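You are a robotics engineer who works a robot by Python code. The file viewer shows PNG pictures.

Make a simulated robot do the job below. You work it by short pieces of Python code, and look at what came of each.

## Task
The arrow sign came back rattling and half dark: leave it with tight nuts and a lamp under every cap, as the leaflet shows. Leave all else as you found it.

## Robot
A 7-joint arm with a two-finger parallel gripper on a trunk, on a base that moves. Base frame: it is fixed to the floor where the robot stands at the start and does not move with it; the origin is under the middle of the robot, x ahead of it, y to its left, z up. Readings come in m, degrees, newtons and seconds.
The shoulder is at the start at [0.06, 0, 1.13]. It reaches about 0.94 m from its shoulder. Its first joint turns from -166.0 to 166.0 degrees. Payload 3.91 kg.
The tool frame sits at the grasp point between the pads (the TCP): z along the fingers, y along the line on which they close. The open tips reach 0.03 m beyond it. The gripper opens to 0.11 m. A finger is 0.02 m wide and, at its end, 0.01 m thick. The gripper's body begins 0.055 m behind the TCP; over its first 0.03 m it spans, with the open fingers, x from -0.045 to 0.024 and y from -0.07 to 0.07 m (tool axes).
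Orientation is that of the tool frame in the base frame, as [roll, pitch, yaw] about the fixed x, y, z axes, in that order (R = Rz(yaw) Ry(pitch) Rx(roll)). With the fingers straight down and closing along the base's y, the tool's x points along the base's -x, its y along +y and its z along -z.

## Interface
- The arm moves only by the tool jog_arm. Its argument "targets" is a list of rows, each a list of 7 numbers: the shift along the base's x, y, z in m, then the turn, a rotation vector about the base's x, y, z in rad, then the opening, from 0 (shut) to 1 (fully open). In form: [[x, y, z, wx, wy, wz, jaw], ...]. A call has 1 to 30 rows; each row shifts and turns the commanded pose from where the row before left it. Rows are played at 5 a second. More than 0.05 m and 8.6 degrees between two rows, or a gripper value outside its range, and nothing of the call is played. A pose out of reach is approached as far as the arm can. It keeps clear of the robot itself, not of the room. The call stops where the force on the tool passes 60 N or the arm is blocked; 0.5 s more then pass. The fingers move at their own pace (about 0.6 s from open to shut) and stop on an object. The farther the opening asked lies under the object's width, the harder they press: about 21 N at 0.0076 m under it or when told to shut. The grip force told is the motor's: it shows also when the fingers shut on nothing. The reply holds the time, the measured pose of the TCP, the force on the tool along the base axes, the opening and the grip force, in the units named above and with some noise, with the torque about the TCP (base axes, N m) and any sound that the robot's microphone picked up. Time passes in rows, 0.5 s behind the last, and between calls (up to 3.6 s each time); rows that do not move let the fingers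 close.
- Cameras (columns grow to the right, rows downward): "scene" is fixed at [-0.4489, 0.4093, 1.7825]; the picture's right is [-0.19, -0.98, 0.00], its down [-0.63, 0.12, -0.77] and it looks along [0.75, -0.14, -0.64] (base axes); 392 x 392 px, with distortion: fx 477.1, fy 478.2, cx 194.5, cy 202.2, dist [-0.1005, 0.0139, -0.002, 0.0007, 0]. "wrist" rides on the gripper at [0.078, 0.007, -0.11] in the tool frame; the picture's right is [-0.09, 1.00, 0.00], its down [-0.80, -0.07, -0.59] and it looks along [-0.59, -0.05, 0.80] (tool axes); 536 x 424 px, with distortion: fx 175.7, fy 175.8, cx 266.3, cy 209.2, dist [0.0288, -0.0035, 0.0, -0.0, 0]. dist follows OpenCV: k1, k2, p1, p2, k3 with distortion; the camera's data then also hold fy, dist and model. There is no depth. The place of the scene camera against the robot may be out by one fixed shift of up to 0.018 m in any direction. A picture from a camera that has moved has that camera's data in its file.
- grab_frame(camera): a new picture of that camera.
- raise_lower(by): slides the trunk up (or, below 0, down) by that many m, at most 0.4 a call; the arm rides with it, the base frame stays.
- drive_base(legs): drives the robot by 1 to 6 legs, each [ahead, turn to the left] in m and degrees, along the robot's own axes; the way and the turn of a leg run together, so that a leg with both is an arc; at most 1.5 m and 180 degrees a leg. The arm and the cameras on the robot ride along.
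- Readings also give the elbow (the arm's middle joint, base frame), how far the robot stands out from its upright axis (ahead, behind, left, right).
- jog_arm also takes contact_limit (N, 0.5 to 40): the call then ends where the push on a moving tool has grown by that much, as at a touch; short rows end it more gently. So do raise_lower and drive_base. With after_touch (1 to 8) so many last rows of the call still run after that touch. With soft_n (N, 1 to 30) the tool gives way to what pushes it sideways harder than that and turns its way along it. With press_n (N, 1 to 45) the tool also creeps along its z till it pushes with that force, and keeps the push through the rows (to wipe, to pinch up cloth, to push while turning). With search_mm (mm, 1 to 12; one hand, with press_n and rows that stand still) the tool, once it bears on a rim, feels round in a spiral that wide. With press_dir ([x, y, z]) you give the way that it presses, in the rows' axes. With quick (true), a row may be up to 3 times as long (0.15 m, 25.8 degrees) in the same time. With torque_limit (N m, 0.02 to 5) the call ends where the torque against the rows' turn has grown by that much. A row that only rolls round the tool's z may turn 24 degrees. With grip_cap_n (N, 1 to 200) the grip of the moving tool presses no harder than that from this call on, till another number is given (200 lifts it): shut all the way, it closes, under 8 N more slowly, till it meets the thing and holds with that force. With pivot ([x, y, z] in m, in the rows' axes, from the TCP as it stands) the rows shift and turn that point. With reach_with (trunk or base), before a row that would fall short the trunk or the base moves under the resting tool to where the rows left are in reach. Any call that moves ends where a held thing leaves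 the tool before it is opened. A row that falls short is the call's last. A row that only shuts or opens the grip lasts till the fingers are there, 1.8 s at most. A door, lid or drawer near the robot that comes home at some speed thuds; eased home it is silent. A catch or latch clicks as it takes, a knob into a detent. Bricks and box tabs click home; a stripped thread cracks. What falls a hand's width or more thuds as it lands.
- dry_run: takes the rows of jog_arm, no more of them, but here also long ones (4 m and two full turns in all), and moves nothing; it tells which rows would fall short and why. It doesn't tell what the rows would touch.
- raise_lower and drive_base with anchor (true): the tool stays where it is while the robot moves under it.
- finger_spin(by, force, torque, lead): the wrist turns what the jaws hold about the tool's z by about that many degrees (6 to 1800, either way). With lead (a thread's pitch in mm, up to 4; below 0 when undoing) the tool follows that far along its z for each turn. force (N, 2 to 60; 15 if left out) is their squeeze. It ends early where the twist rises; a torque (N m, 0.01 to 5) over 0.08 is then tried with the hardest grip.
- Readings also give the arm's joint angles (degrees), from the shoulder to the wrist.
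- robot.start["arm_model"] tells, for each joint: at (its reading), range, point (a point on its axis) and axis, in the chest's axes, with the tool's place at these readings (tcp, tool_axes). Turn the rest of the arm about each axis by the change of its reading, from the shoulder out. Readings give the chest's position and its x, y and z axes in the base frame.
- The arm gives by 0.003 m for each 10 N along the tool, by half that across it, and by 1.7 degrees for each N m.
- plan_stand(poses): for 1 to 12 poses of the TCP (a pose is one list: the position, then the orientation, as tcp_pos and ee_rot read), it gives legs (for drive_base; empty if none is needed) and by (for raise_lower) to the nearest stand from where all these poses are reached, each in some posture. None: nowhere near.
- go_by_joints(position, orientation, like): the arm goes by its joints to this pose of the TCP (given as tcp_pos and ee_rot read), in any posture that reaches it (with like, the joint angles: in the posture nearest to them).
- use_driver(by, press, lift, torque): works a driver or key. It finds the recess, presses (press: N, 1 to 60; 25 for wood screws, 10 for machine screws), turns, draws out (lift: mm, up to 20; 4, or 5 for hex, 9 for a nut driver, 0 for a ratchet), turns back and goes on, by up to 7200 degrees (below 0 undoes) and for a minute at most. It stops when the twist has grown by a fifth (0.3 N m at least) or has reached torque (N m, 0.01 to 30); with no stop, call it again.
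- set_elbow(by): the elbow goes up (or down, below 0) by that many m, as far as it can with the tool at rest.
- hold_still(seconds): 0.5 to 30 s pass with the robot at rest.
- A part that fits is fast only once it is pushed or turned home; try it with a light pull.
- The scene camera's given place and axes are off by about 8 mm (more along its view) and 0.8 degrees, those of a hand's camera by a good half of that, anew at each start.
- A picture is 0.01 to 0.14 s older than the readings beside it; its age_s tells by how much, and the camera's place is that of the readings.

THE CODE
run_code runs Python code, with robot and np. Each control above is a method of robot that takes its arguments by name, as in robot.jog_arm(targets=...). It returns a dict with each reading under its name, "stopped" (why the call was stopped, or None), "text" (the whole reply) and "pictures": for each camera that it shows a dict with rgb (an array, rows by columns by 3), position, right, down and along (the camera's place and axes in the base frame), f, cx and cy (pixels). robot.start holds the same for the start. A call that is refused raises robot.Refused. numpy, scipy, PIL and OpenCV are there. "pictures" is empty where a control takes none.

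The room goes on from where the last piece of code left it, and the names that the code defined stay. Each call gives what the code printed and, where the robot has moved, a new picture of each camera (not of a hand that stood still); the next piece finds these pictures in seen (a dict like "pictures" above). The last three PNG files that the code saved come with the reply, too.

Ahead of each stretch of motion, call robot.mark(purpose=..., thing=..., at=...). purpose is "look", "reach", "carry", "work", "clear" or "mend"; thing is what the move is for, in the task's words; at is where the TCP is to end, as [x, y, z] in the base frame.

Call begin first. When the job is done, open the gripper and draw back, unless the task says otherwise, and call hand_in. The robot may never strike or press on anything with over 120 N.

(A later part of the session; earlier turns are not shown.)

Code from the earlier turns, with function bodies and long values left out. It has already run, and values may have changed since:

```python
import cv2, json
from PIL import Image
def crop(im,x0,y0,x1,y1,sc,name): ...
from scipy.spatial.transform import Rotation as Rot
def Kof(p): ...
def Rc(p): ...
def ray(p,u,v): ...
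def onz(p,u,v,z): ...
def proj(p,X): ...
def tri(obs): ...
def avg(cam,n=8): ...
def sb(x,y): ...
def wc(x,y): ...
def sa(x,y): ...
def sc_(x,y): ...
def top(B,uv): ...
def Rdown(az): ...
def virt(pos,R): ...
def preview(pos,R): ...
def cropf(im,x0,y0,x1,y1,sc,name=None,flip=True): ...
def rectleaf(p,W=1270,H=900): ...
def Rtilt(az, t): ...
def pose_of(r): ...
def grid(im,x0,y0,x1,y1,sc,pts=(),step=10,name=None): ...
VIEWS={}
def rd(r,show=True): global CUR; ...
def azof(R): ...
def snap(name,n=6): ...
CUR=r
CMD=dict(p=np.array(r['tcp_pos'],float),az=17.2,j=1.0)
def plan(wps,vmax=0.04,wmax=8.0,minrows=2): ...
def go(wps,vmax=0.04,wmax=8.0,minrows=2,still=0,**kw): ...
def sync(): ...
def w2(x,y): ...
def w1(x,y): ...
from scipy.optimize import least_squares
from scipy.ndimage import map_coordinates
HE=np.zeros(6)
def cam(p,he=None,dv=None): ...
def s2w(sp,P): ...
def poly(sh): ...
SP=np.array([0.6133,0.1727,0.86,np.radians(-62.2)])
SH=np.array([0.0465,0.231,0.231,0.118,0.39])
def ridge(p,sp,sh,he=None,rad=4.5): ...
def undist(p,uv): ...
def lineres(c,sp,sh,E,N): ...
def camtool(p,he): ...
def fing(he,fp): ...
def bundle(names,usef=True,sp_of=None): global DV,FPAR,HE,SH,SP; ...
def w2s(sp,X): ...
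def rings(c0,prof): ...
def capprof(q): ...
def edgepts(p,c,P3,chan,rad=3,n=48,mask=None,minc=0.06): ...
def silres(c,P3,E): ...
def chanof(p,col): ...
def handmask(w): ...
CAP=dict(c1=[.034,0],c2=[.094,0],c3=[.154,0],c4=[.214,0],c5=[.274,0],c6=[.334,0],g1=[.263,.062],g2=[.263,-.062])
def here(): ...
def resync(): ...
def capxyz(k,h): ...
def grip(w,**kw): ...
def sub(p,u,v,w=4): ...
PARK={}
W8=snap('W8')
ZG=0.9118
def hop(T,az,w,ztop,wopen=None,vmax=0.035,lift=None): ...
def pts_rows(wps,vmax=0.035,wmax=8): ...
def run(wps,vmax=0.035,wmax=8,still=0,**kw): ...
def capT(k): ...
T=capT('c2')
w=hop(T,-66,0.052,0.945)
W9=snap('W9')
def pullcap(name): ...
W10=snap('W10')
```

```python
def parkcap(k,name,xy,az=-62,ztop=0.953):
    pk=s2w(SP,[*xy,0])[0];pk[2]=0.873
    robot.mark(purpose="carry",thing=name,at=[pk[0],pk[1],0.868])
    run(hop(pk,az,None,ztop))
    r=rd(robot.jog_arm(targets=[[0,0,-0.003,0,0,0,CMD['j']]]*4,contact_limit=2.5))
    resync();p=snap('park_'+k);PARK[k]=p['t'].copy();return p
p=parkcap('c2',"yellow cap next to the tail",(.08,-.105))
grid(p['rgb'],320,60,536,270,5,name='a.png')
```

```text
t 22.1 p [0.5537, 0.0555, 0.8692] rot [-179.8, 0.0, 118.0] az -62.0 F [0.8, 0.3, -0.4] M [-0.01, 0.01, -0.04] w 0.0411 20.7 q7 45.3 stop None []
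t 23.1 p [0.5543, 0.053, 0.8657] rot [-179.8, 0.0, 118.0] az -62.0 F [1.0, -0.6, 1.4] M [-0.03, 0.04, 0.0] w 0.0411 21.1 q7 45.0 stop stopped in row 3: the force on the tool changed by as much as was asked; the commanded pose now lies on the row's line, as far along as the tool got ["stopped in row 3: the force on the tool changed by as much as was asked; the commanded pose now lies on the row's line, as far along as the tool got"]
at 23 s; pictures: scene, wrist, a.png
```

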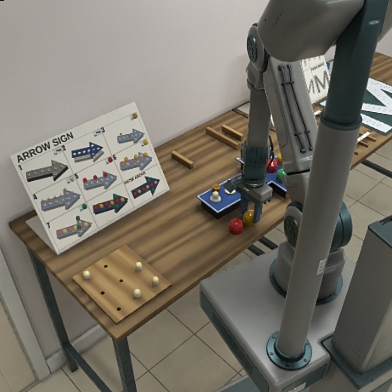

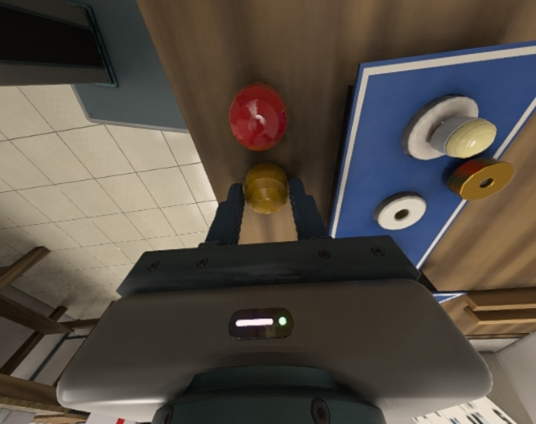

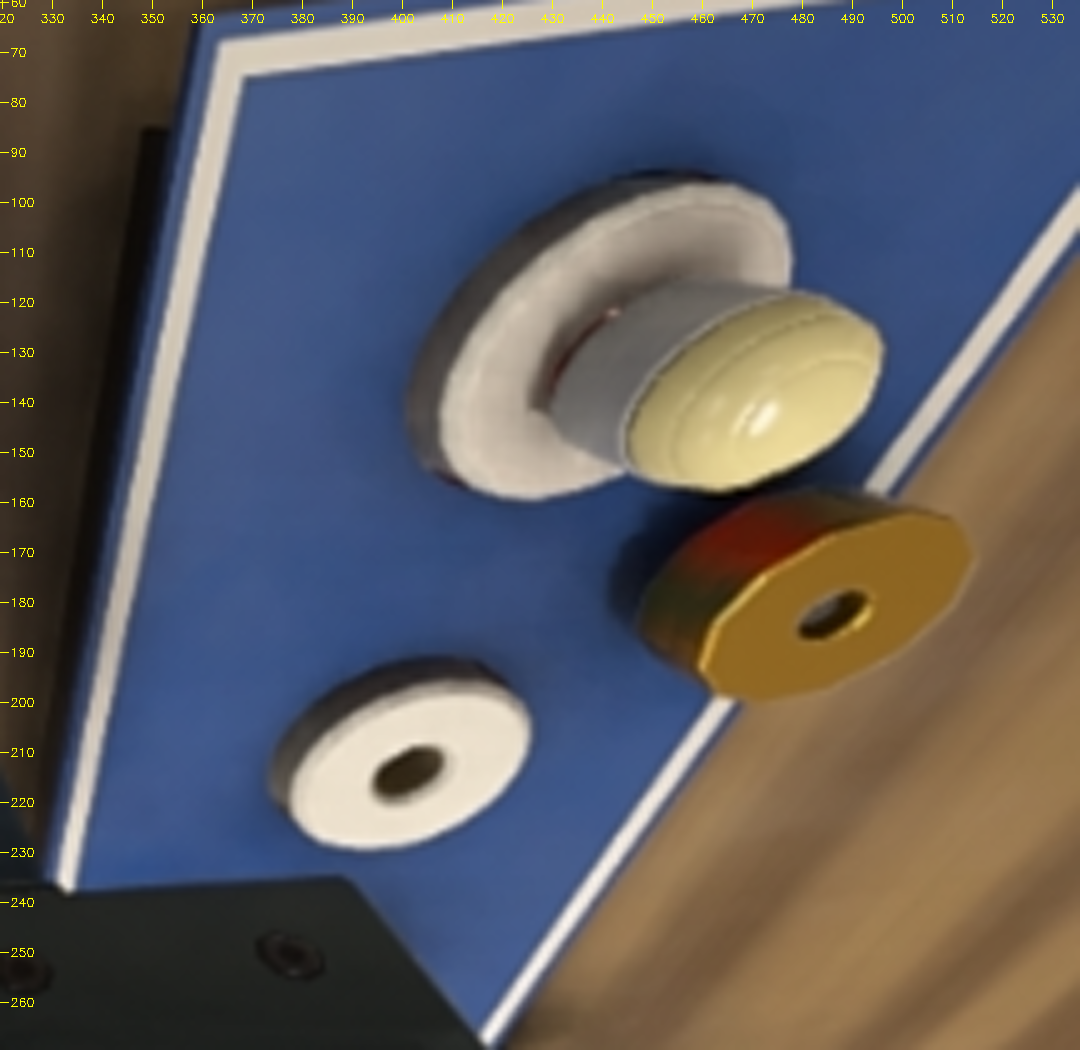

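```python
def ridge(p,sp,sh,he=None,rad=4.5):
    c=cam(p,he);V=s2w(sp,poly(sh));g=p['rgbf'].min(2);out=[];hm=cv2.dilate(handmask(p['w']+.002),np.ones((5,5),np.uint8))
    for e in range(7):
        L=np.linalg.norm(V[e+1]-V[e]);n=int(L/0.005);dd=(V[e+1]-V[e])/L;nw=np.array([-dd[1],dd[0],0])
        for t in np.linspace(0.009/L,1-0.009/L,n):
            X=V[e]+t*(V[e+1]-V[e]);cc=(X-c['position'])@Rc(c)
            if cc[2]<0.03 or np.hypot(cc[0],cc[1])>1.8*cc[2]: continue
            a,b,b2=proj(c,[X,X+0.001*dd,X+.0015*nw]);d=(b-a)/np.linalg.norm(b-a);nn=np.array([-d[1],d[0]]);hw=abs((b2-a)@nn)
            if not(12<a[0]<524 and 12<a[1]<412) or hm[int(a[1]),int(a[0])]: continue
            m=int((2*hw+2.5)*4);k=int(rad*4);ss=np.arange(-k-m,k+m+1)*.25;pts=a+ss[:,None]*nn
            v=map_coordinates(g,[pts[:,1],pts[:,0]],order=1,mode='nearest')
            i=m+np.argmax(v[m:-m]);lo=max(v[i-m:i].min(),v[i:i+m+1].min())
            col=p['rgbf'][int(round(pts[i,1])),int(round(pts[i,0]))]
            if v[i]-lo<40 or col.max()-col.min()>38: continue
            th=lo+.5*(v[i]-lo);l=i;h=i
            while l>0 and v[l-1]>th:l-=1
            while h<len(v)-1 and v[h+1]>th:h+=1
            if l==0 or h==len(v)-1 or (h-l)*.25>2.6*hw+2.5: continue
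            sl=ss[l]-.25*(v[l]-th)/(v[l]-v[l-1]);sh_=ss[h]+.25*(v[h]-th)/(v[h]-v[h+1])
            out.append((e,*(a+nn*(sl+sh_)/2)))
    return np.array(out).reshape(-1,3)
names=['W0','W1','W2','W3','W4','W5','W6','W7','W9','W10','park_c2']
D=bundle(names)
C={v:cam(VIEWS[v],HE,DV[v]) for v in DV}
X=tri([(C['W7'],435.7,248),(C['W9'],297.3,152.6),(C['W10'],304.2,156.8),(C['park_c2'],486.4,182.8),(C['W3'],291.3,192.3)]);print('n1 top',w2s(SP,X[0]),np.round(X[1],4));N1=X[0]
X=tri([(C['W2'],232.2,198.4),(C['W1'],286.3,207.2)]);print('n2 top',w2s(SP,X[0]))
for dz in (.003,.004,.005,.006): print(dz,w2s(SP,onz(C['park_c2'],401.2,214.3,SP[2]+dz)).round(4))
cc=C['park_c2']
nz=N1[2]-SP[2]
P=np.vstack([rings([*N1[:2],SP[2]],[(.0122,nz),(.0122,nz-.010)]),rings(capxyz('c2',0),[(.016,.0045),(.016,0),(.0045,.0045)]),rings(capxyz('c1',0),[(.016,.0045),(.009,.009),(.009,.021)])])
grid(VIEWS['park_c2']['rgb'],360,80,536,250,7,proj(cc,P[::2]),name='a.png')
```

```text
HE mm [ 3.99  0.36 -1.09] deg [-0.38 -0.24  0.23] sd [0.46 0.28 0.87] [0.07 0.07 0.11]
SP [0.6097 0.1727 0.8645] -62.32 [0.3  0.37 0.81] SH [0.0464 0.2298 0.2298 0.1179 0.3906] [0.0093 0.03   0.001 ]
W0 21 0.052 [0.01 0.08 0.09] [-0.03  0.05 -0.12]
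W1 116 0.041 [0.61 0.46 0.08] [ 0.03 -0.05 -0.  ]
W2 118 0.027 [-0.44 -0.57 -0.16] [-0.09  0.04  0.1 ]
W3 46 0.062 [0.25 0.1  0.48] [ 0.01 -0.02 -0.05]
W4 29 0.042 [-0.55 -0.37  0.09] [-0.01  0.01 -0.02]
W5 32 0.072 [-0.11  0.05 -0.55] [ 0.   -0.   -0.03]
W6 37 0.059 [0.55 0.31 0.17] [ 0.01 -0.03  0.01]
W7 33 0.063 [0.14 0.51 0.35] [ 0.03 -0.03  0.03]
W9 52 0.067 [ 0.75 -0.05  0.05] [ 0.04 -0.   -0.01]
W10 55 0.057 [-0.32  0.21  0.11] [ 0.02  0.02 -0.01]
park_c2 50 0.054 [-1.02 -1.   -1.02] [-0.03  0.02 -0.01]
n1 top [[0.06067844 0.03050287 0.01714328]] [0.0002 0.0003 0.0002 0.0003 0.0005]
n2 top [[ 0.18137063 -0.03092693  0.01464404]]
0.003 [[0.0941 0.0026 0.003 ]]
0.004 [[0.0932 0.0017 0.004 ]]
0.005 [[0.0923 0.0008 0.005 ]]
0.006 [[ 0.0915 -0.0001  0.006 ]]
at 23 s; pictures: a.png
```

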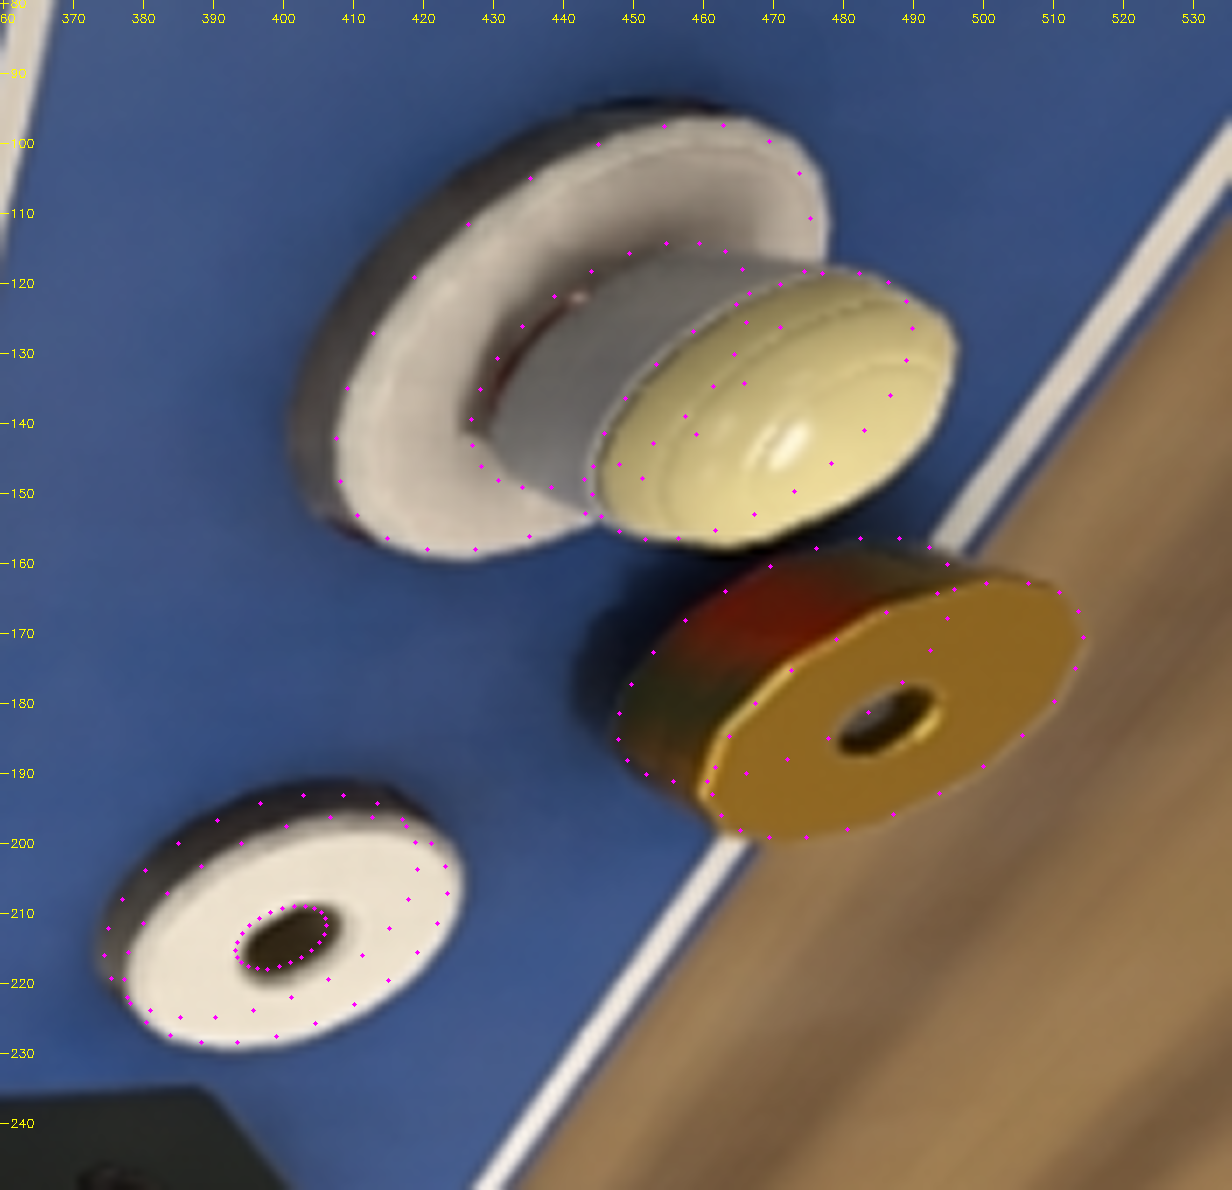

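```python
for i,k in enumerate(['c1','c2','c3','c4','c5','c6']): CAP[k]=np.array([.0312+.0601*i,0])
CAP['g1']=np.array([.2614,.062]);CAP['g2']=np.array([.2614,-.062])
NUT=dict(n1=[.0610,.0305],n2=[.1813,-.0307])
resync()
robot.mark(purpose="clear",thing="yellow cap next to the tail",at=(CMD['p']+[0,0,.07]).tolist())
grip(0.052)
T=s2w(SP,[*NUT['n1'],.040])[0]
robot.mark(purpose="reach",thing="nut near the tail",at=T.tolist())
w=hop(T,-62,0.034,0.938);w[1]=(w[1][0],w[1][1],0.045);w.insert(-1,(T+[0,0,.008],None,None))
run(w)
p=snap('n1a');print(p['t']-T)
def signfit(p,free=('x','y','z','yaw')):
    sp=SP.copy()
    for it in range(2):
        d=ridge(p,sp,SH,rad=4 if it==0 else 2);U=(d[:,0].astype(int),undist(p,d[:,1:]));c=cam(p)
        o=least_squares(lambda x:np.r_[lineres(c,x,SH,*U)/.3,(x-SP)/[.003,.003,.002,.01]],sp,loss='soft_l1',x_scale=.001);sp=o.x
    print('sign seen off by mm',((sp-SP)[:3]*1e3).round(1),'deg',np.degrees(sp[3]-SP[3]).round(2),'n',len(d),np.bincount(U[0],minlength=7))
    return sp
def intool(p,X): return ((np.atleast_2d(X)-p['t'])@p['R']*1e3).round(1)
sp=signfit(p);print(intool(p,s2w(sp,[[*NUT['n1'],.017],[*NUT['n1'],0]])))
grid(p['rgb'],190,110,340,245,7,name='a.png')
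```

```text
t 23.7 p [0.5542, 0.053, 0.8656] rot [-179.8, 0.0, 118.0] az -62.0 F [0.4, 0.1, 0.2] M [-0.05, 0.01, -0.03] w 0.0518 0.1 q7 45.0 stop None ['mean force: [0.09, 0.19, 0.11]']
t 25.9 p [0.6649, 0.1302, 0.9059] rot [180.0, 0.2, 118.2] az -61.8 F [0.5, -0.1, -0.7] M [0.03, 0.01, 0.01] w 0.0337 0.1 q7 57.8 stop None []
[ 0.00107764 -0.00247985  0.00177461]
sign seen off by mm [ 0.8 -0.3  0.2] deg -0.03 n 62 [19  0  0  0  0 25 18]
[[ 2.2  0.7 24.6]
 [ 2.2  0.8 41.6]]
at 26 s; pictures: scene, wrist, a.png
```

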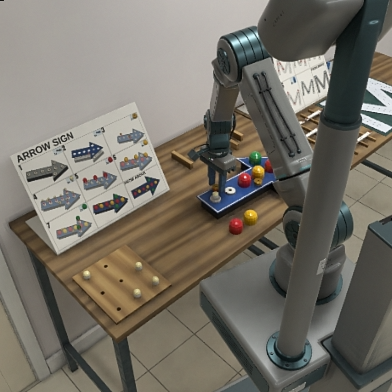

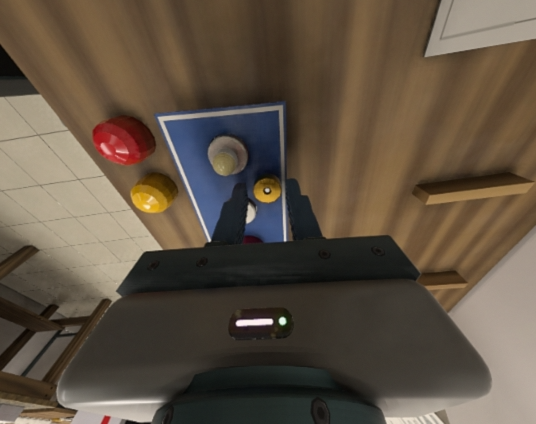

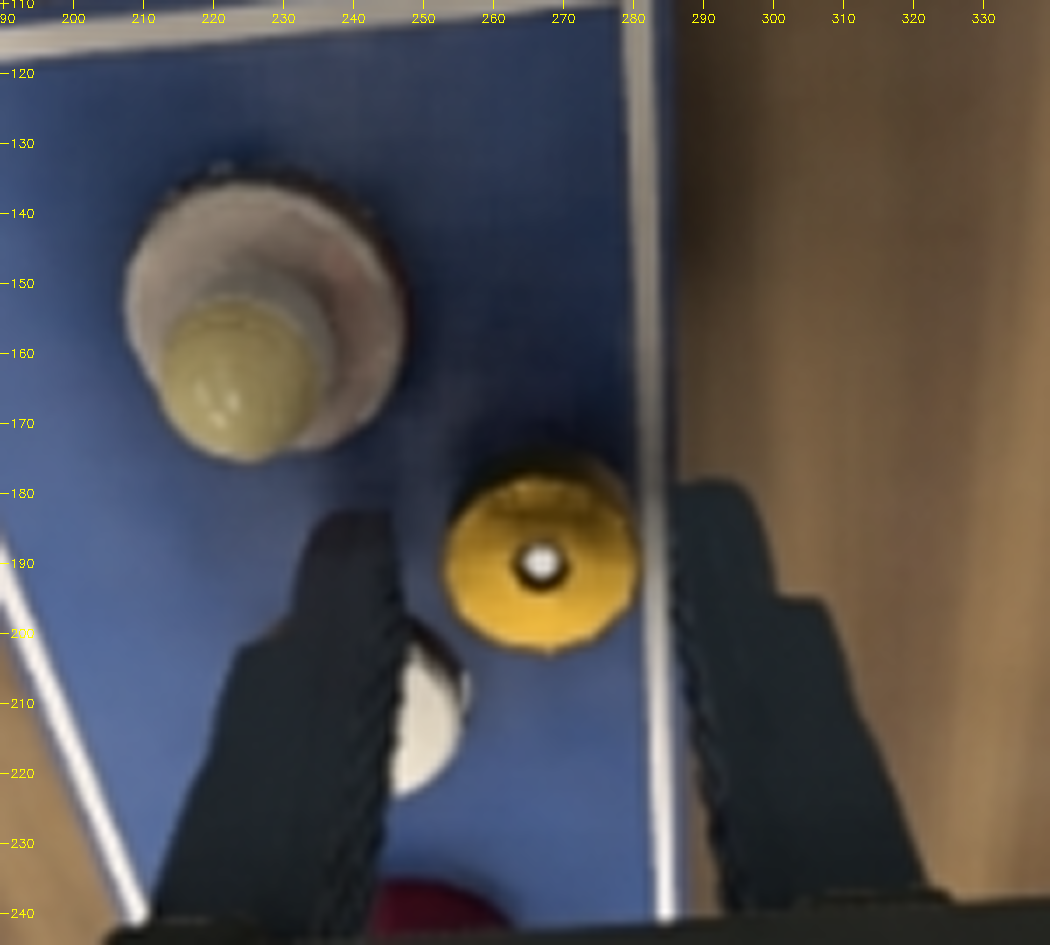

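```python
def shift(d,w=None,**kw):
    return run([(CMD['p']+np.array(d),None,w)],**kw)
d=p['R']@np.array([.0022,.0007,.0022])
CMD['p']=T+(p['t']-T)*.8
robot.mark(purpose="work",thing="nut near the tail",at=(CMD['p']+d).tolist())
shift(d)
r=rd(robot.finger_spin(by=1800,force=15,torque=0.25,lead=1.0))
print(r['text'])
resync();CMD['j']=r['grip_width']/.11
p=snap('n1b');sp=signfit(p);print(intool(p,s2w(sp,[[*NUT['n1'],.017],[*NUT['n1'],0]])))
grid(p['rgb'],190,110,340,245,7,name='a.png')
```

```text
t 26.6 p [0.6644, 0.1336, 0.9017] rot [180.0, 0.2, 118.2] az -61.8 F [0.2, 0.1, -0.8] M [0.01, 0.0, -0.03] w 0.0337 0.0 q7 58.0 stop None []
t 102.1 p [0.6651, 0.1319, 0.9001] rot [-179.8, -0.1, 47.8] az -132.2 F [-0.2, -0.2, 0.0] M [0.01, 0.01, 0.01] w 0.0392 0.0 q7 108.7 stop it turns too hard, or the strokes slip, at about 0.23 N m ['mean force: [-0.06, -0.12, -0.01]', 'fingers rolled: 1111.0', 'strokes: 9', 'stopped: it turns too hard, or the strokes slip, at about 0.23 N m']
clock: 102.1
tcp_pos: [0.6651, 0.1319, 0.9001]
ee_rot: [-179.8, -0.1, 47.8]
force: [-0.2, -0.2, 0.0]
mean force: [-0.06, -0.12, -0.01]
moment: [0.01, 0.01, 0.01]
grip_width: 0.0392
grip_force: 0.0
joint angles: [-20.1, 46.1, -33.5, 110.3, 42.3, 36.5, 108.7]
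elbow: [0.4433, 0.1998, 1.3716]
trunk travel left (down, up): [-0.575, 0.035]
robot x, y, heading: [0.139, 0.0194, 17.4]
stands out: [0.633, 0.25, 0.258, 0.258]
chest position: [0.138, 0.0196, 1.1309]
chest axes: [[0.9554, 0.2954, -0.0001], [-0.2954, 0.9554, -0.0001], [0.0, 0.0001, 1.0]]
fingers rolled: 1111.0
strokes: 9
stopped: it turns too hard, or the strokes slip, at about 0.23 N m
sign seen off by mm [ 0.2  0.1 -0.4] deg 0.11 n 94 [ 0  0  1 26 14 40 13]
[[-0.2 -0.3 20.4]
 [-0.2 -0.2 37.4]]
at 102 s; pictures: scene, wrist, a.png
```

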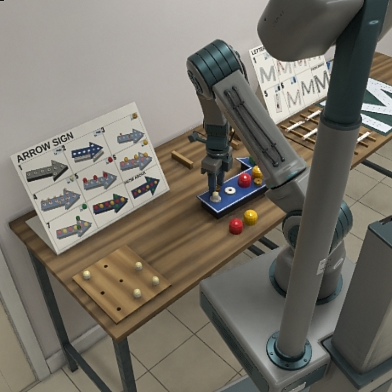

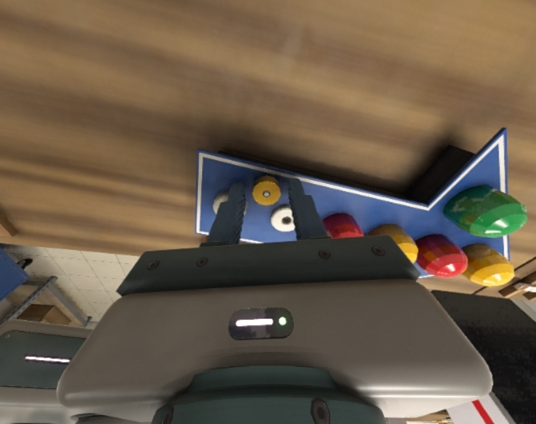

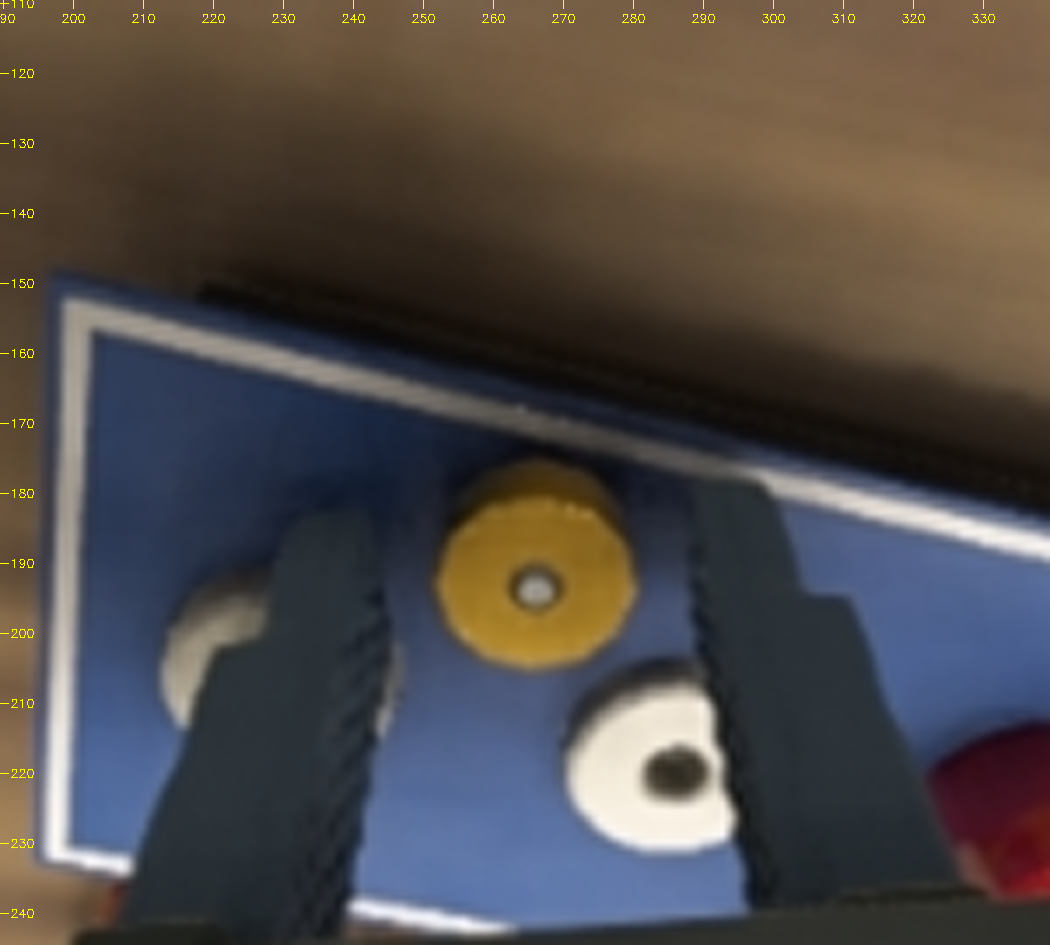

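```python
names.append('n1a');names.append('n1b');D=bundle(names)
C={v:cam(VIEWS[v],HE,DV[v]) for v in DV}
def circfit(p,c,X0,R0,chan,rad=2,minc=.08):
    x=np.r_[X0,R0]
    for it in range(3):
        E=edgepts(p,c,rings(x[:3],[(x[3],0)]),chan,rad=rad,minc=minc)
        o=least_squares(lambda y:np.r_[silres(c,rings(y[:3],[(y[3],0)]),E),(y[3]-R0)/1e-5],x,loss='soft_l1',f_scale=.3,x_scale=.001);x=o.x
    return x,E
def heightonaxis(c,u,v,xy):
    o,d=ray(c,u,v);t=(np.array(xy)-o[:2])@d[:2]/(d[:2]@d[:2]);X=o+t*d;return X[2]-SP[2],np.linalg.norm(X[:2]-xy)
xy=s2w(SP,NUT['n1'])[0,:2]
print('before',heightonaxis(C['n1a'],266.8,190.1,xy),'after',heightonaxis(C['n1b'],266.2,193.0,xy))
a=grid(VIEWS['n1a']['rgb'],245,168,290,212,14,proj(C['n1a'],rings(s2w(SP,NUT['n1'])[0],[(.0122,.017),(.0122,.007)])[::2]))
b=grid(VIEWS['n1b']['rgb'],245,168,290,212,14,proj(C['n1b'],rings(s2w(SP,NUT['n1'])[0],[(.0122,.014),(.0122,.004)])[::2]))
Image.fromarray(np.hstack([a,b])).save('a.png')
```

```text
HE mm [ 3.93  0.39 -1.03] deg [-0.39 -0.23  0.25] sd [0.39 0.27 0.78] [0.06 0.06 0.11]
SP [0.6099 0.1726 0.8643] -62.33 [0.24 0.31 0.71] SH [0.0464 0.2298 0.2298 0.118  0.391 ] [0.0093 0.03   0.0009]
W0 21 0.045 [-0.    0.04  0.04] [-0.04  0.05 -0.12]
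W1 117 0.045 [0.56 0.37 0.12] [ 0.01 -0.06 -0.01]
W2 119 0.026 [-0.39 -0.69 -0.23] [-0.09  0.02  0.12]
W3 46 0.061 [0.38 0.11 0.49] [ 0.01 -0.03 -0.04]
W4 29 0.04 [-0.41 -0.34  0.09] [-0.01  0.01 -0.02]
W5 32 0.067 [ 0.01  0.06 -0.56] [ 0.   -0.01 -0.03]
W6 36 0.063 [0.67 0.32 0.17] [ 0.01 -0.03  0.01]
W7 33 0.062 [0.16 0.54 0.31] [ 0.02 -0.02  0.03]
W9 52 0.07 [ 0.91 -0.07  0.04] [ 0.03 -0.   -0.  ]
W10 55 0.054 [-0.19  0.17  0.1 ] [ 0.02  0.02 -0.  ]
park_c2 50 0.05 [-0.95 -1.03 -1.09] [-0.04  0.02  0.  ]
n1a 63 0.052 [-0.54  0.29 -0.13] [0.02 0.01 0.02]
n1b 93 0.047 [-0.12 -0.17  0.25] [-0.   -0.02 -0.07]
before (np.float64(0.016054180343848756), np.float64(0.000373223547253695)) after (np.float64(0.012562447351912476), np.float64(0.0005627715748694746))
at 102 s; pictures: a.png
```

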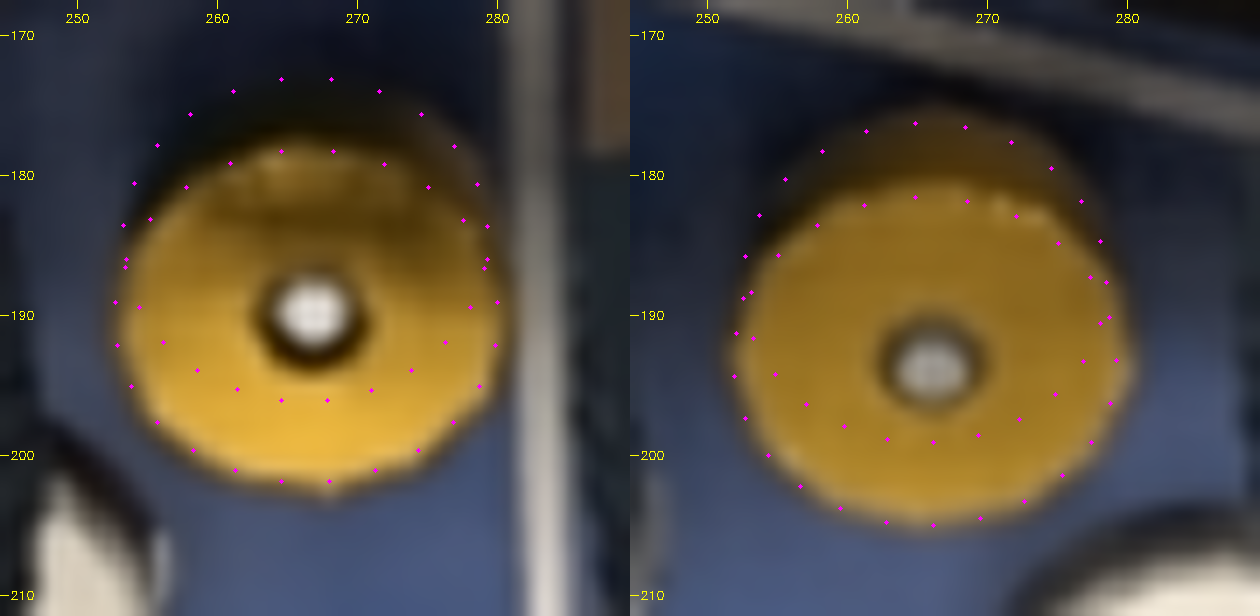

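```python
robot.mark(purpose="work",thing="nut near the tail",at=CMD['p'].tolist())
grip(0.0)
a0=azof(pose_of(CUR)[1])
r=rd(robot.jog_arm(targets=[[0,0,0,0,0,np.radians(-1.5),0.0]]*16,torque_limit=0.33))
print('turned',azof(pose_of(r)[1])-a0)
resync()
p=snap('n1c');sp=signfit(p)
b=grid(p['rgb'],245,168,290,212,14);a=grid(VIEWS['n1b']['rgb'],245,168,290,212,14)
Image.fromarray(np.hstack([a,b])).save('a.png')
```

```text
t 102.7 p [0.6652, 0.1319, 0.9] rot [-179.9, -0.1, 47.8] az -132.2 F [0.3, -0.5, -0.1] M [-0.03, -0.04, 0.01] w 0.0234 21.2 q7 108.7 stop None ['mean force: [0.09, -0.23, 0.25]']
t 107.0 p [0.6653, 0.1318, 0.9] rot [-179.8, 0.0, 24.1] az -155.9 F [-0.9, -1.4, -0.3] M [0.01, 0.03, 0.23] w 0.0234 21.2 q7 128.2 stop None []
turned -23.69999999999999
sign seen off by mm [ 0.7 -0.5 -0.5] deg -0.06 n 76 [ 3  2  8  0 12 45  6]
at 107 s; pictures: scene, wrist, a.png
```

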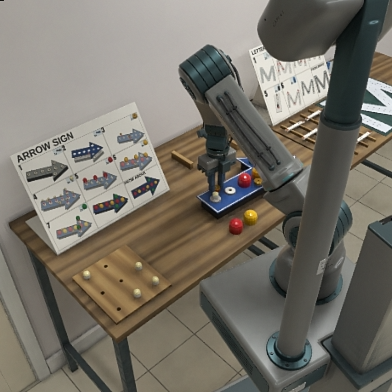

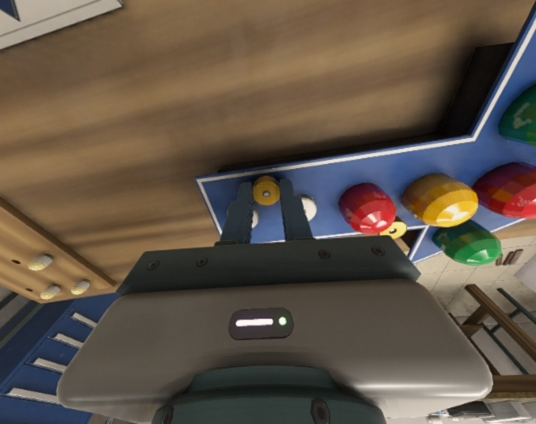

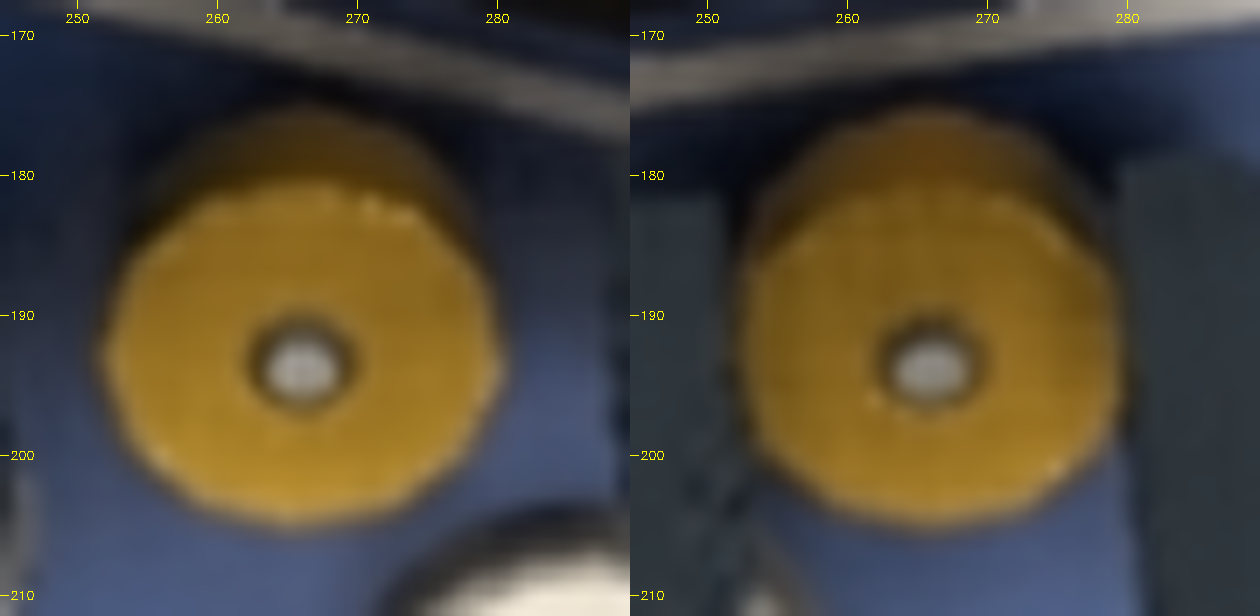

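```python
def topview(p,X,half=.018,n=360,c=None,az=0):
    c=c or cam(p);a,b=np.meshgrid(np.linspace(-half,half,n),np.linspace(half,-half,n))
    P=np.stack([a,b,0*a],-1).reshape(-1,3)@Rot.from_euler('z',az,degrees=True).as_matrix().T+X
    uv=proj(c,P).reshape(n,n,2).astype(np.float32)
    return cv2.remap(p['rgbf'].astype(np.float32),uv[...,0],uv[...,1],cv2.INTER_CUBIC).clip(0,255)
def harm(p,X,c=None,ch=None):
    c=c or cam(p);th=np.radians(np.arange(0,360,2.));rr=np.linspace(.009,.0155,40)
    P=X+np.stack([rr[None]*np.cos(th)[:,None],rr[None]*np.sin(th)[:,None],0*rr[None]*th[:,None]],-1)
    uv=proj(c,P.reshape(-1,3));v=map_coordinates(p['rgbf'][...,0],[uv[:,1],uv[:,0]],order=3).reshape(len(th),-1)
    g=-np.gradient(v,axis=1);g=np.clip(g-.5*g.max(1)[:,None],0,None);r=(g@rr)/g.sum(1)
    F=np.fft.rfft(r)/len(r)*2;return r.mean(),{k:(round(abs(F[k])*1e3,3),round(-np.degrees(np.angle(F[k]))/k,1)) for k in(10,12,14,16,18)}
ims=[]
p=snap('n1c',16)
for k,(u,v),h in (('park_c2',(486.4,182.8),.0168),('n1a',(266.8,190.1),.0168),('n1b',(266.2,193.0),.0135),('n1c',(266.0,193.0),.0135)):
    q=VIEWS[k];X=onz(cam(q),u,v,SP[2]+h);ims.append(topview(q,X).astype(np.uint8));print(k,harm(q,X))
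Image.fromarray(np.hstack(ims)).save('a.png')
```

```text
park_c2 (np.float64(0.013209823977454217), {10: (np.float64(0.1), np.float64(12.2)), 12: (np.float64(0.256), np.float64(-3.0)), 14: (np.float64(0.073), np.float64(10.9)), 16: (np.float64(0.114), np.float64(-2.3)), 18: (np.float64(0.127), np.float64(8.3))})
n1a (np.float64(0.012463009554783971), {10: (np.float64(0.186), np.float64(-1.0)), 12: (np.float64(0.073), np.float64(-4.9)), 14: (np.float64(0.136), np.float64(-2.1)), 16: (np.float64(0.144), np.float64(7.0)), 18: (np.float64(0.076), np.float64(-6.3))})
n1b (np.float64(0.012538244778668576), {10: (np.float64(0.01), np.float64(17.7)), 12: (np.float64(0.134), np.float64(9.6)), 14: (np.float64(0.024), np.float64(-6.9)), 16: (np.float64(0.018), np.float64(6.8)), 18: (np.float64(0.017), np.float64(-8.9))})
n1c (np.float64(0.012484389976089652), {10: (np.float64(0.047), np.float64(10.4)), 12: (np.float64(0.166), np.float64(-11.2)), 14: (np.float64(0.039), np.float64(-1.4)), 16: (np.float64(0.062), np.float64(7.0)), 18: (np.float64(0.025), np.float64(-5.6))})
at 107 s; pictures: a.png
```

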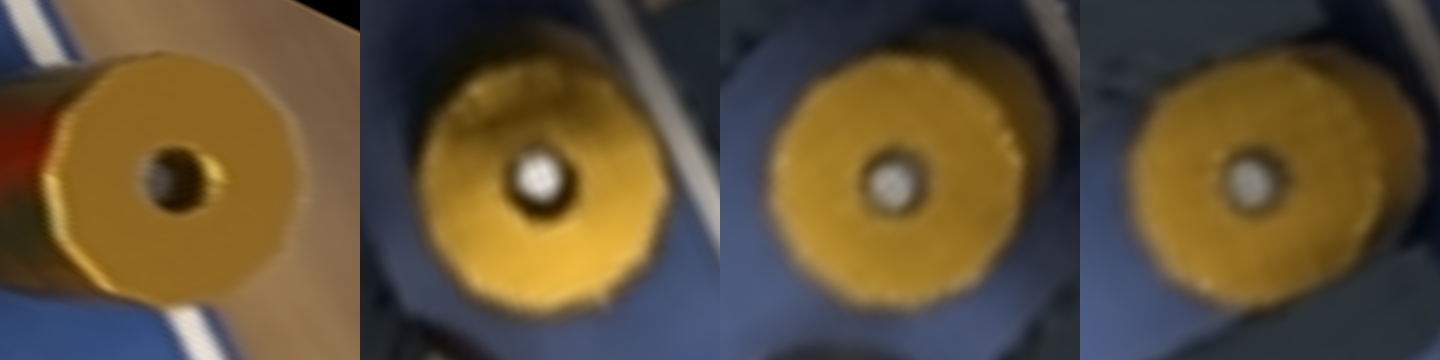

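```python
a0=azof(pose_of(CUR)[1])
r=rd(robot.jog_arm(targets=[[0,0,0,0,0,np.radians(-1.5),0.0]]*16,torque_limit=0.12))
print('turned',(azof(pose_of(r)[1])-a0+180)%360-180)
r=rd(robot.hold_still(seconds=0.5))
resync()
p=snap('n1d',16);sp=signfit(p)
X=onz(cam(p),266,193,SP[2]+.0135);print(harm(p,X))
Image.fromarray(np.hstack([ims[-1],topview(p,X).astype(np.uint8)])).save('a.png')
```

```text
t 112.3 p [0.6653, 0.1317, 0.9] rot [-179.8, 0.0, 4.6] az -175.4 F [-0.4, 1.0, 0.7] M [-0.03, -0.02, 0.07] w 0.0234 20.7 q7 144.6 stop stopped in row 15: the torque grew by the amount asked; the commanded pose is now the measured one ['stopped in row 15: the torque grew by the amount asked; the commanded pose is now the measured one']
turned -19.5
t 112.8 p [0.6653, 0.1317, 0.9] rot [-179.8, 0.0, 4.6] az -175.4 F [-0.6, 1.9, 0.8] M [0.02, 0.0, 0.05] w 0.0234 21.0 q7 144.6 stop None ['mean force: [-0.16, 0.9, -0.01]']
sign seen off by mm [ 0.3 -0.1 -0.1] deg -0.02 n 82 [15 14  7  0  3 42  1]
(np.float64(0.012884466509662329), {10: (np.float64(0.079), np.float64(-1.2)), 12: (np.float64(0.239), np.float64(-3.1)), 14: (np.float64(0.057), np.float64(-4.0)), 16: (np.float64(0.067), np.float64(-4.6)), 18: (np.float64(0.089), np.float64(-2.7))})
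at 113 s; pictures: scene, wrist, a.png
```

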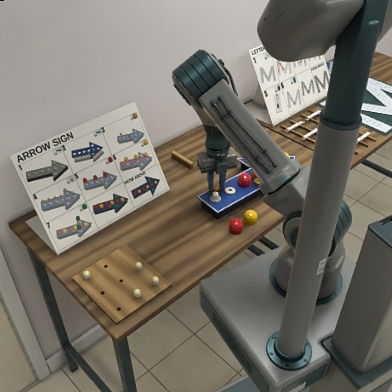

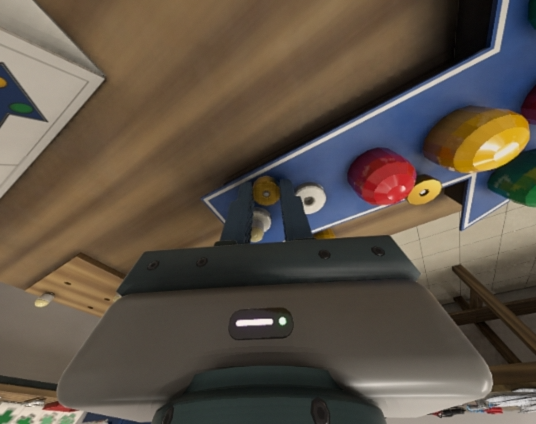

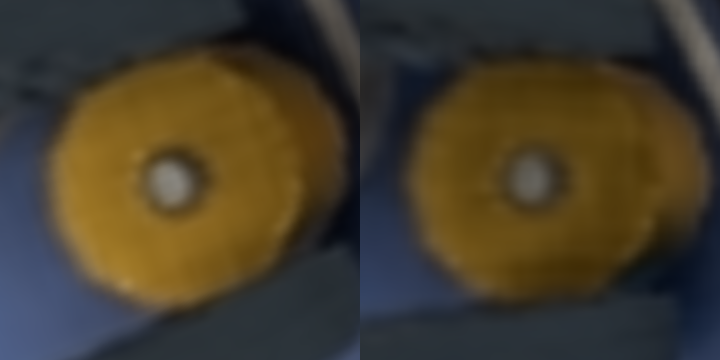

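```python
def blend(p=None,g=0.4):
    t,M=here() if p is None else (p['t'],p['R'])
    CMD['p']=CMD['p']+g*(t-CMD['p'])
CMD['p']=np.array([0.6652,0.1319,0.9002])
robot.mark(purpose="clear",thing="nut near the tail",at=(CMD['p']+[0,0,.04]).tolist())
grip(0.032)
T=capT('c3');p0=CMD['p'].copy()
robot.mark(purpose="reach",thing="third cap, red",at=T.tolist())
run([(p0+[0,0,.03],-168,None),([*(p0[:2]*.85+T[:2]*.15),.947],-160,.04),([*(p0[:2]*.1+T[:2]*.9),.95],-120,.052),([*T[:2],.94],-112,None),(T+[0,0,.008],None,None),(T,None,None)])
p=snap('c3a');blend(p);sp=signfit(p);print(intool(p,s2w(sp,[[*CAP['c3'],0]])))
grid(p['rgb'],190,110,340,245,7,name='a.png')
```

```text
t 113.3 p [0.6665, 0.1312, 0.9008] rot [-179.8, 0.0, 4.2] az -175.8 F [0.1, -0.1, -0.3] M [0.01, 0.0, 0.0] w 0.0323 0.1 q7 144.8 stop None ['mean force: [0.12, 0.47, -0.01]']
t 115.8 p [0.6791, 0.0386, 0.9122] rot [-179.9, -0.1, 67.8] az -112.2 F [0.4, -0.3, 0.2] M [0.0, 0.02, 0.0] w 0.0525 0.1 q7 82.5 stop None []
sign seen off by mm [ 0.8 -0.  -0.2] deg 0.12 n 118 [32  0  0 14 14 42 16]
[[ 0.3  1.  49.4]]
at 116 s; pictures: scene, wrist, a.png
```

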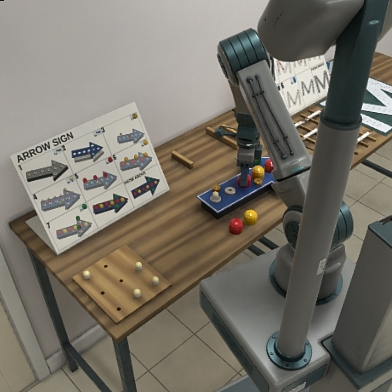

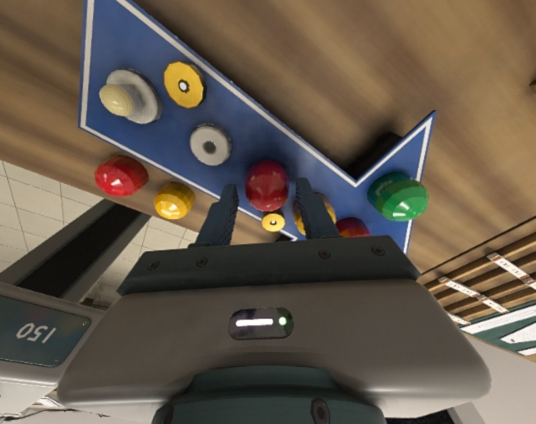

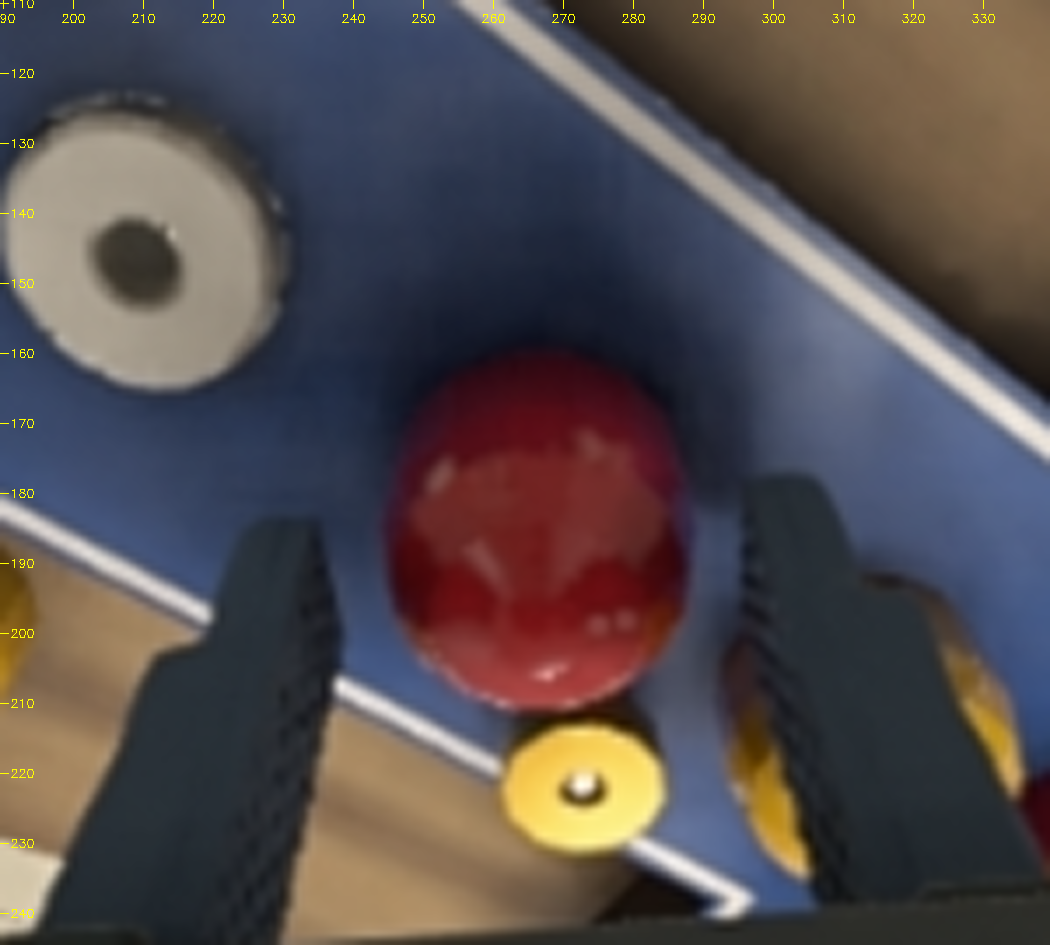

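```python
def pullcap(name,d=(0,0,0),tw=4):
    d=np.array(d,float)
    robot.mark(purpose="work",thing=name,at=(CMD['p']+d+[0,0,.009]).tolist())
    j=CMD['j']=0.03/.11
    r=rd(robot.jog_arm(targets=[[*map(float,d),0,0,0,j],[0,0,0,0,0,0,j],[0,0,0,0,0,0,j]]+[[0,0,0,0,0,np.radians(tw),j]]*2+[[0,0,.001,0,0,np.radians(tw),j]]+[[0,0,0.004,0,0,0,j]]*2,contact_limit=12))
    CMD['p']=CMD['p']+d+[0,0,.009];CMD['az']+=3*tw
    if r['stopped']: resync()
    return r
def parkcap(k,name,xy,az=-62,ztop=0.953):
    pk=s2w(SP,[*xy,0])[0];pk[2]=0.872
    robot.mark(purpose="carry",thing=name,at=[pk[0],pk[1],0.867])
    run(hop(pk,az,None,ztop));blend()
    r=rd(robot.jog_arm(targets=[[0,0,-0.003,0,0,0,CMD['j']]]*4,contact_limit=2.5))
    p=snap('park_'+k);CMD['p'][2]=(p['t'][2]+r['tcp_pos'][2])/2;blend(p);PARK[k]=CMD['p'].copy();return p
def err(p,sp,xy,h,ztool):
    v=(s2w(sp,[*xy,h])[0]-p['t'])@p['R']-[0,0,ztool];return p['R']@v
r=pullcap("third cap, red",err(p,sp,CAP['c3'],0,.048))
if not r['stopped'] and 'pop' in r['text']:
    p=parkcap('c3',"third cap, red",(.14,-.105))
    grid(p['rgb'],320,0,536,270,4,name='a.png')
```

```text
t 118.3 p [0.6812, 0.038, 0.9188] rot [-179.5, 0.2, 79.6] az -100.4 F [-0.2, 0.5, -0.2] M [0.01, 0.02, 0.0] w 0.0397 19.9 q7 74.2 stop None ['heard: pop']
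t 120.7 p [0.5824, -0.0002, 0.8704] rot [-179.8, -0.2, 117.5] az -62.5 F [-0.2, -0.1, -0.5] M [-0.01, 0.03, -0.01] w 0.0397 20.3 q7 31.4 stop None []
t 121.7 p [0.5823, 0.0013, 0.8688] rot [-179.8, -0.1, 117.5] az -62.5 F [0.1, -0.6, 0.4] M [-0.01, -0.01, 0.02] w 0.0397 19.3 q7 31.4 stop stopped in row 3: the force on the tool changed by as much as was asked; the commanded pose now lies on the row's line, as far along as the tool got ["stopped in row 3: the force on the tool changed by as much as was asked; the commanded pose now lies on the row's line, as far along as the tool got"]
at 122 s; pictures: scene, wrist, a.png
```

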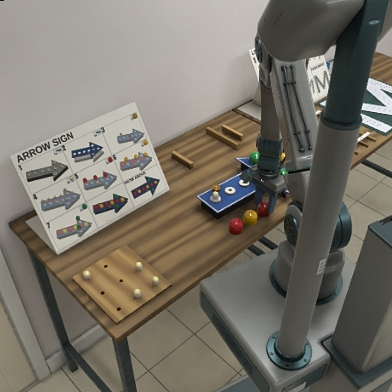

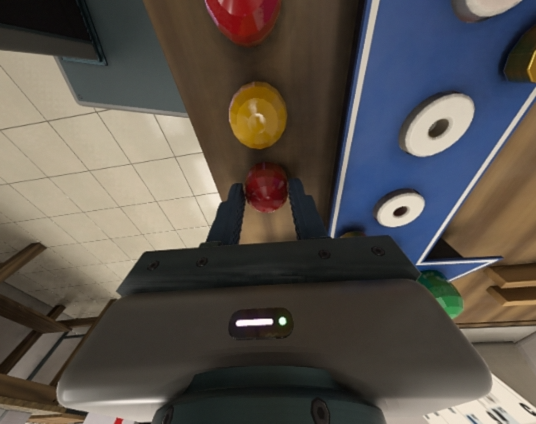

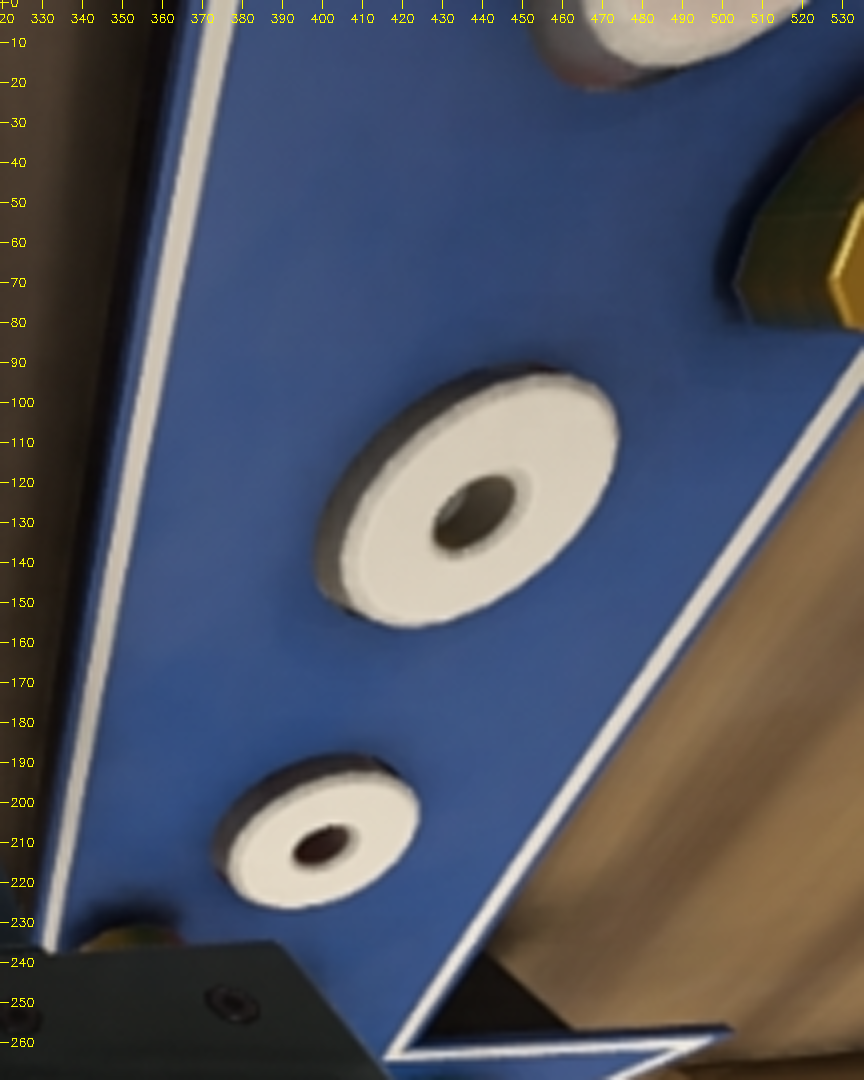

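```python
def tocap(k,name,prev,az=-68,w=0.052,wrel=0.052):
    robot.mark(purpose="clear",thing=prev,at=(CMD['p']+[0,0,.07]).tolist())
    grip(wrel)
    T=capT(k)
    robot.mark(purpose="reach",thing=name,at=T.tolist())
    wp=hop(T,az,w,0.945);wp.insert(-1,(T+[0,0,.008],None,None));run(wp)
    p=snap(k+'a');blend(p);sp=signfit(p);print(intool(p,s2w(sp,[[*CAP[k],0]])))
    grid(p['rgb'],190,110,340,245,6,name='a.png');return p,sp
p,sp=tocap('c4',"fourth cap, yellow","third cap, red")
```

```text
t 122.9 p [0.5824, 0.0014, 0.8686] rot [-179.8, -0.1, 117.5] az -62.5 F [0.2, 0.3, -1.0] M [-0.01, 0.02, -0.02] w 0.0518 0.0 q7 31.4 stop None ['mean force: [-0.23, -0.09, 0.26]']
t 125.3 p [0.7084, -0.0155, 0.9092] rot [-179.8, 0.0, 111.7] az -68.3 F [-0.8, 0.2, 0.0] M [0.0, 0.02, 0.02] w 0.0518 0.1 q7 42.8 stop None []
sign seen off by mm [ 0.5 -0.5 -0.2] deg -0.0 n 72 [19  6  3  9 11 24  0]
[[ 1.7  0.8 46.7]]
at 125 s; pictures: scene, wrist, a.png
```

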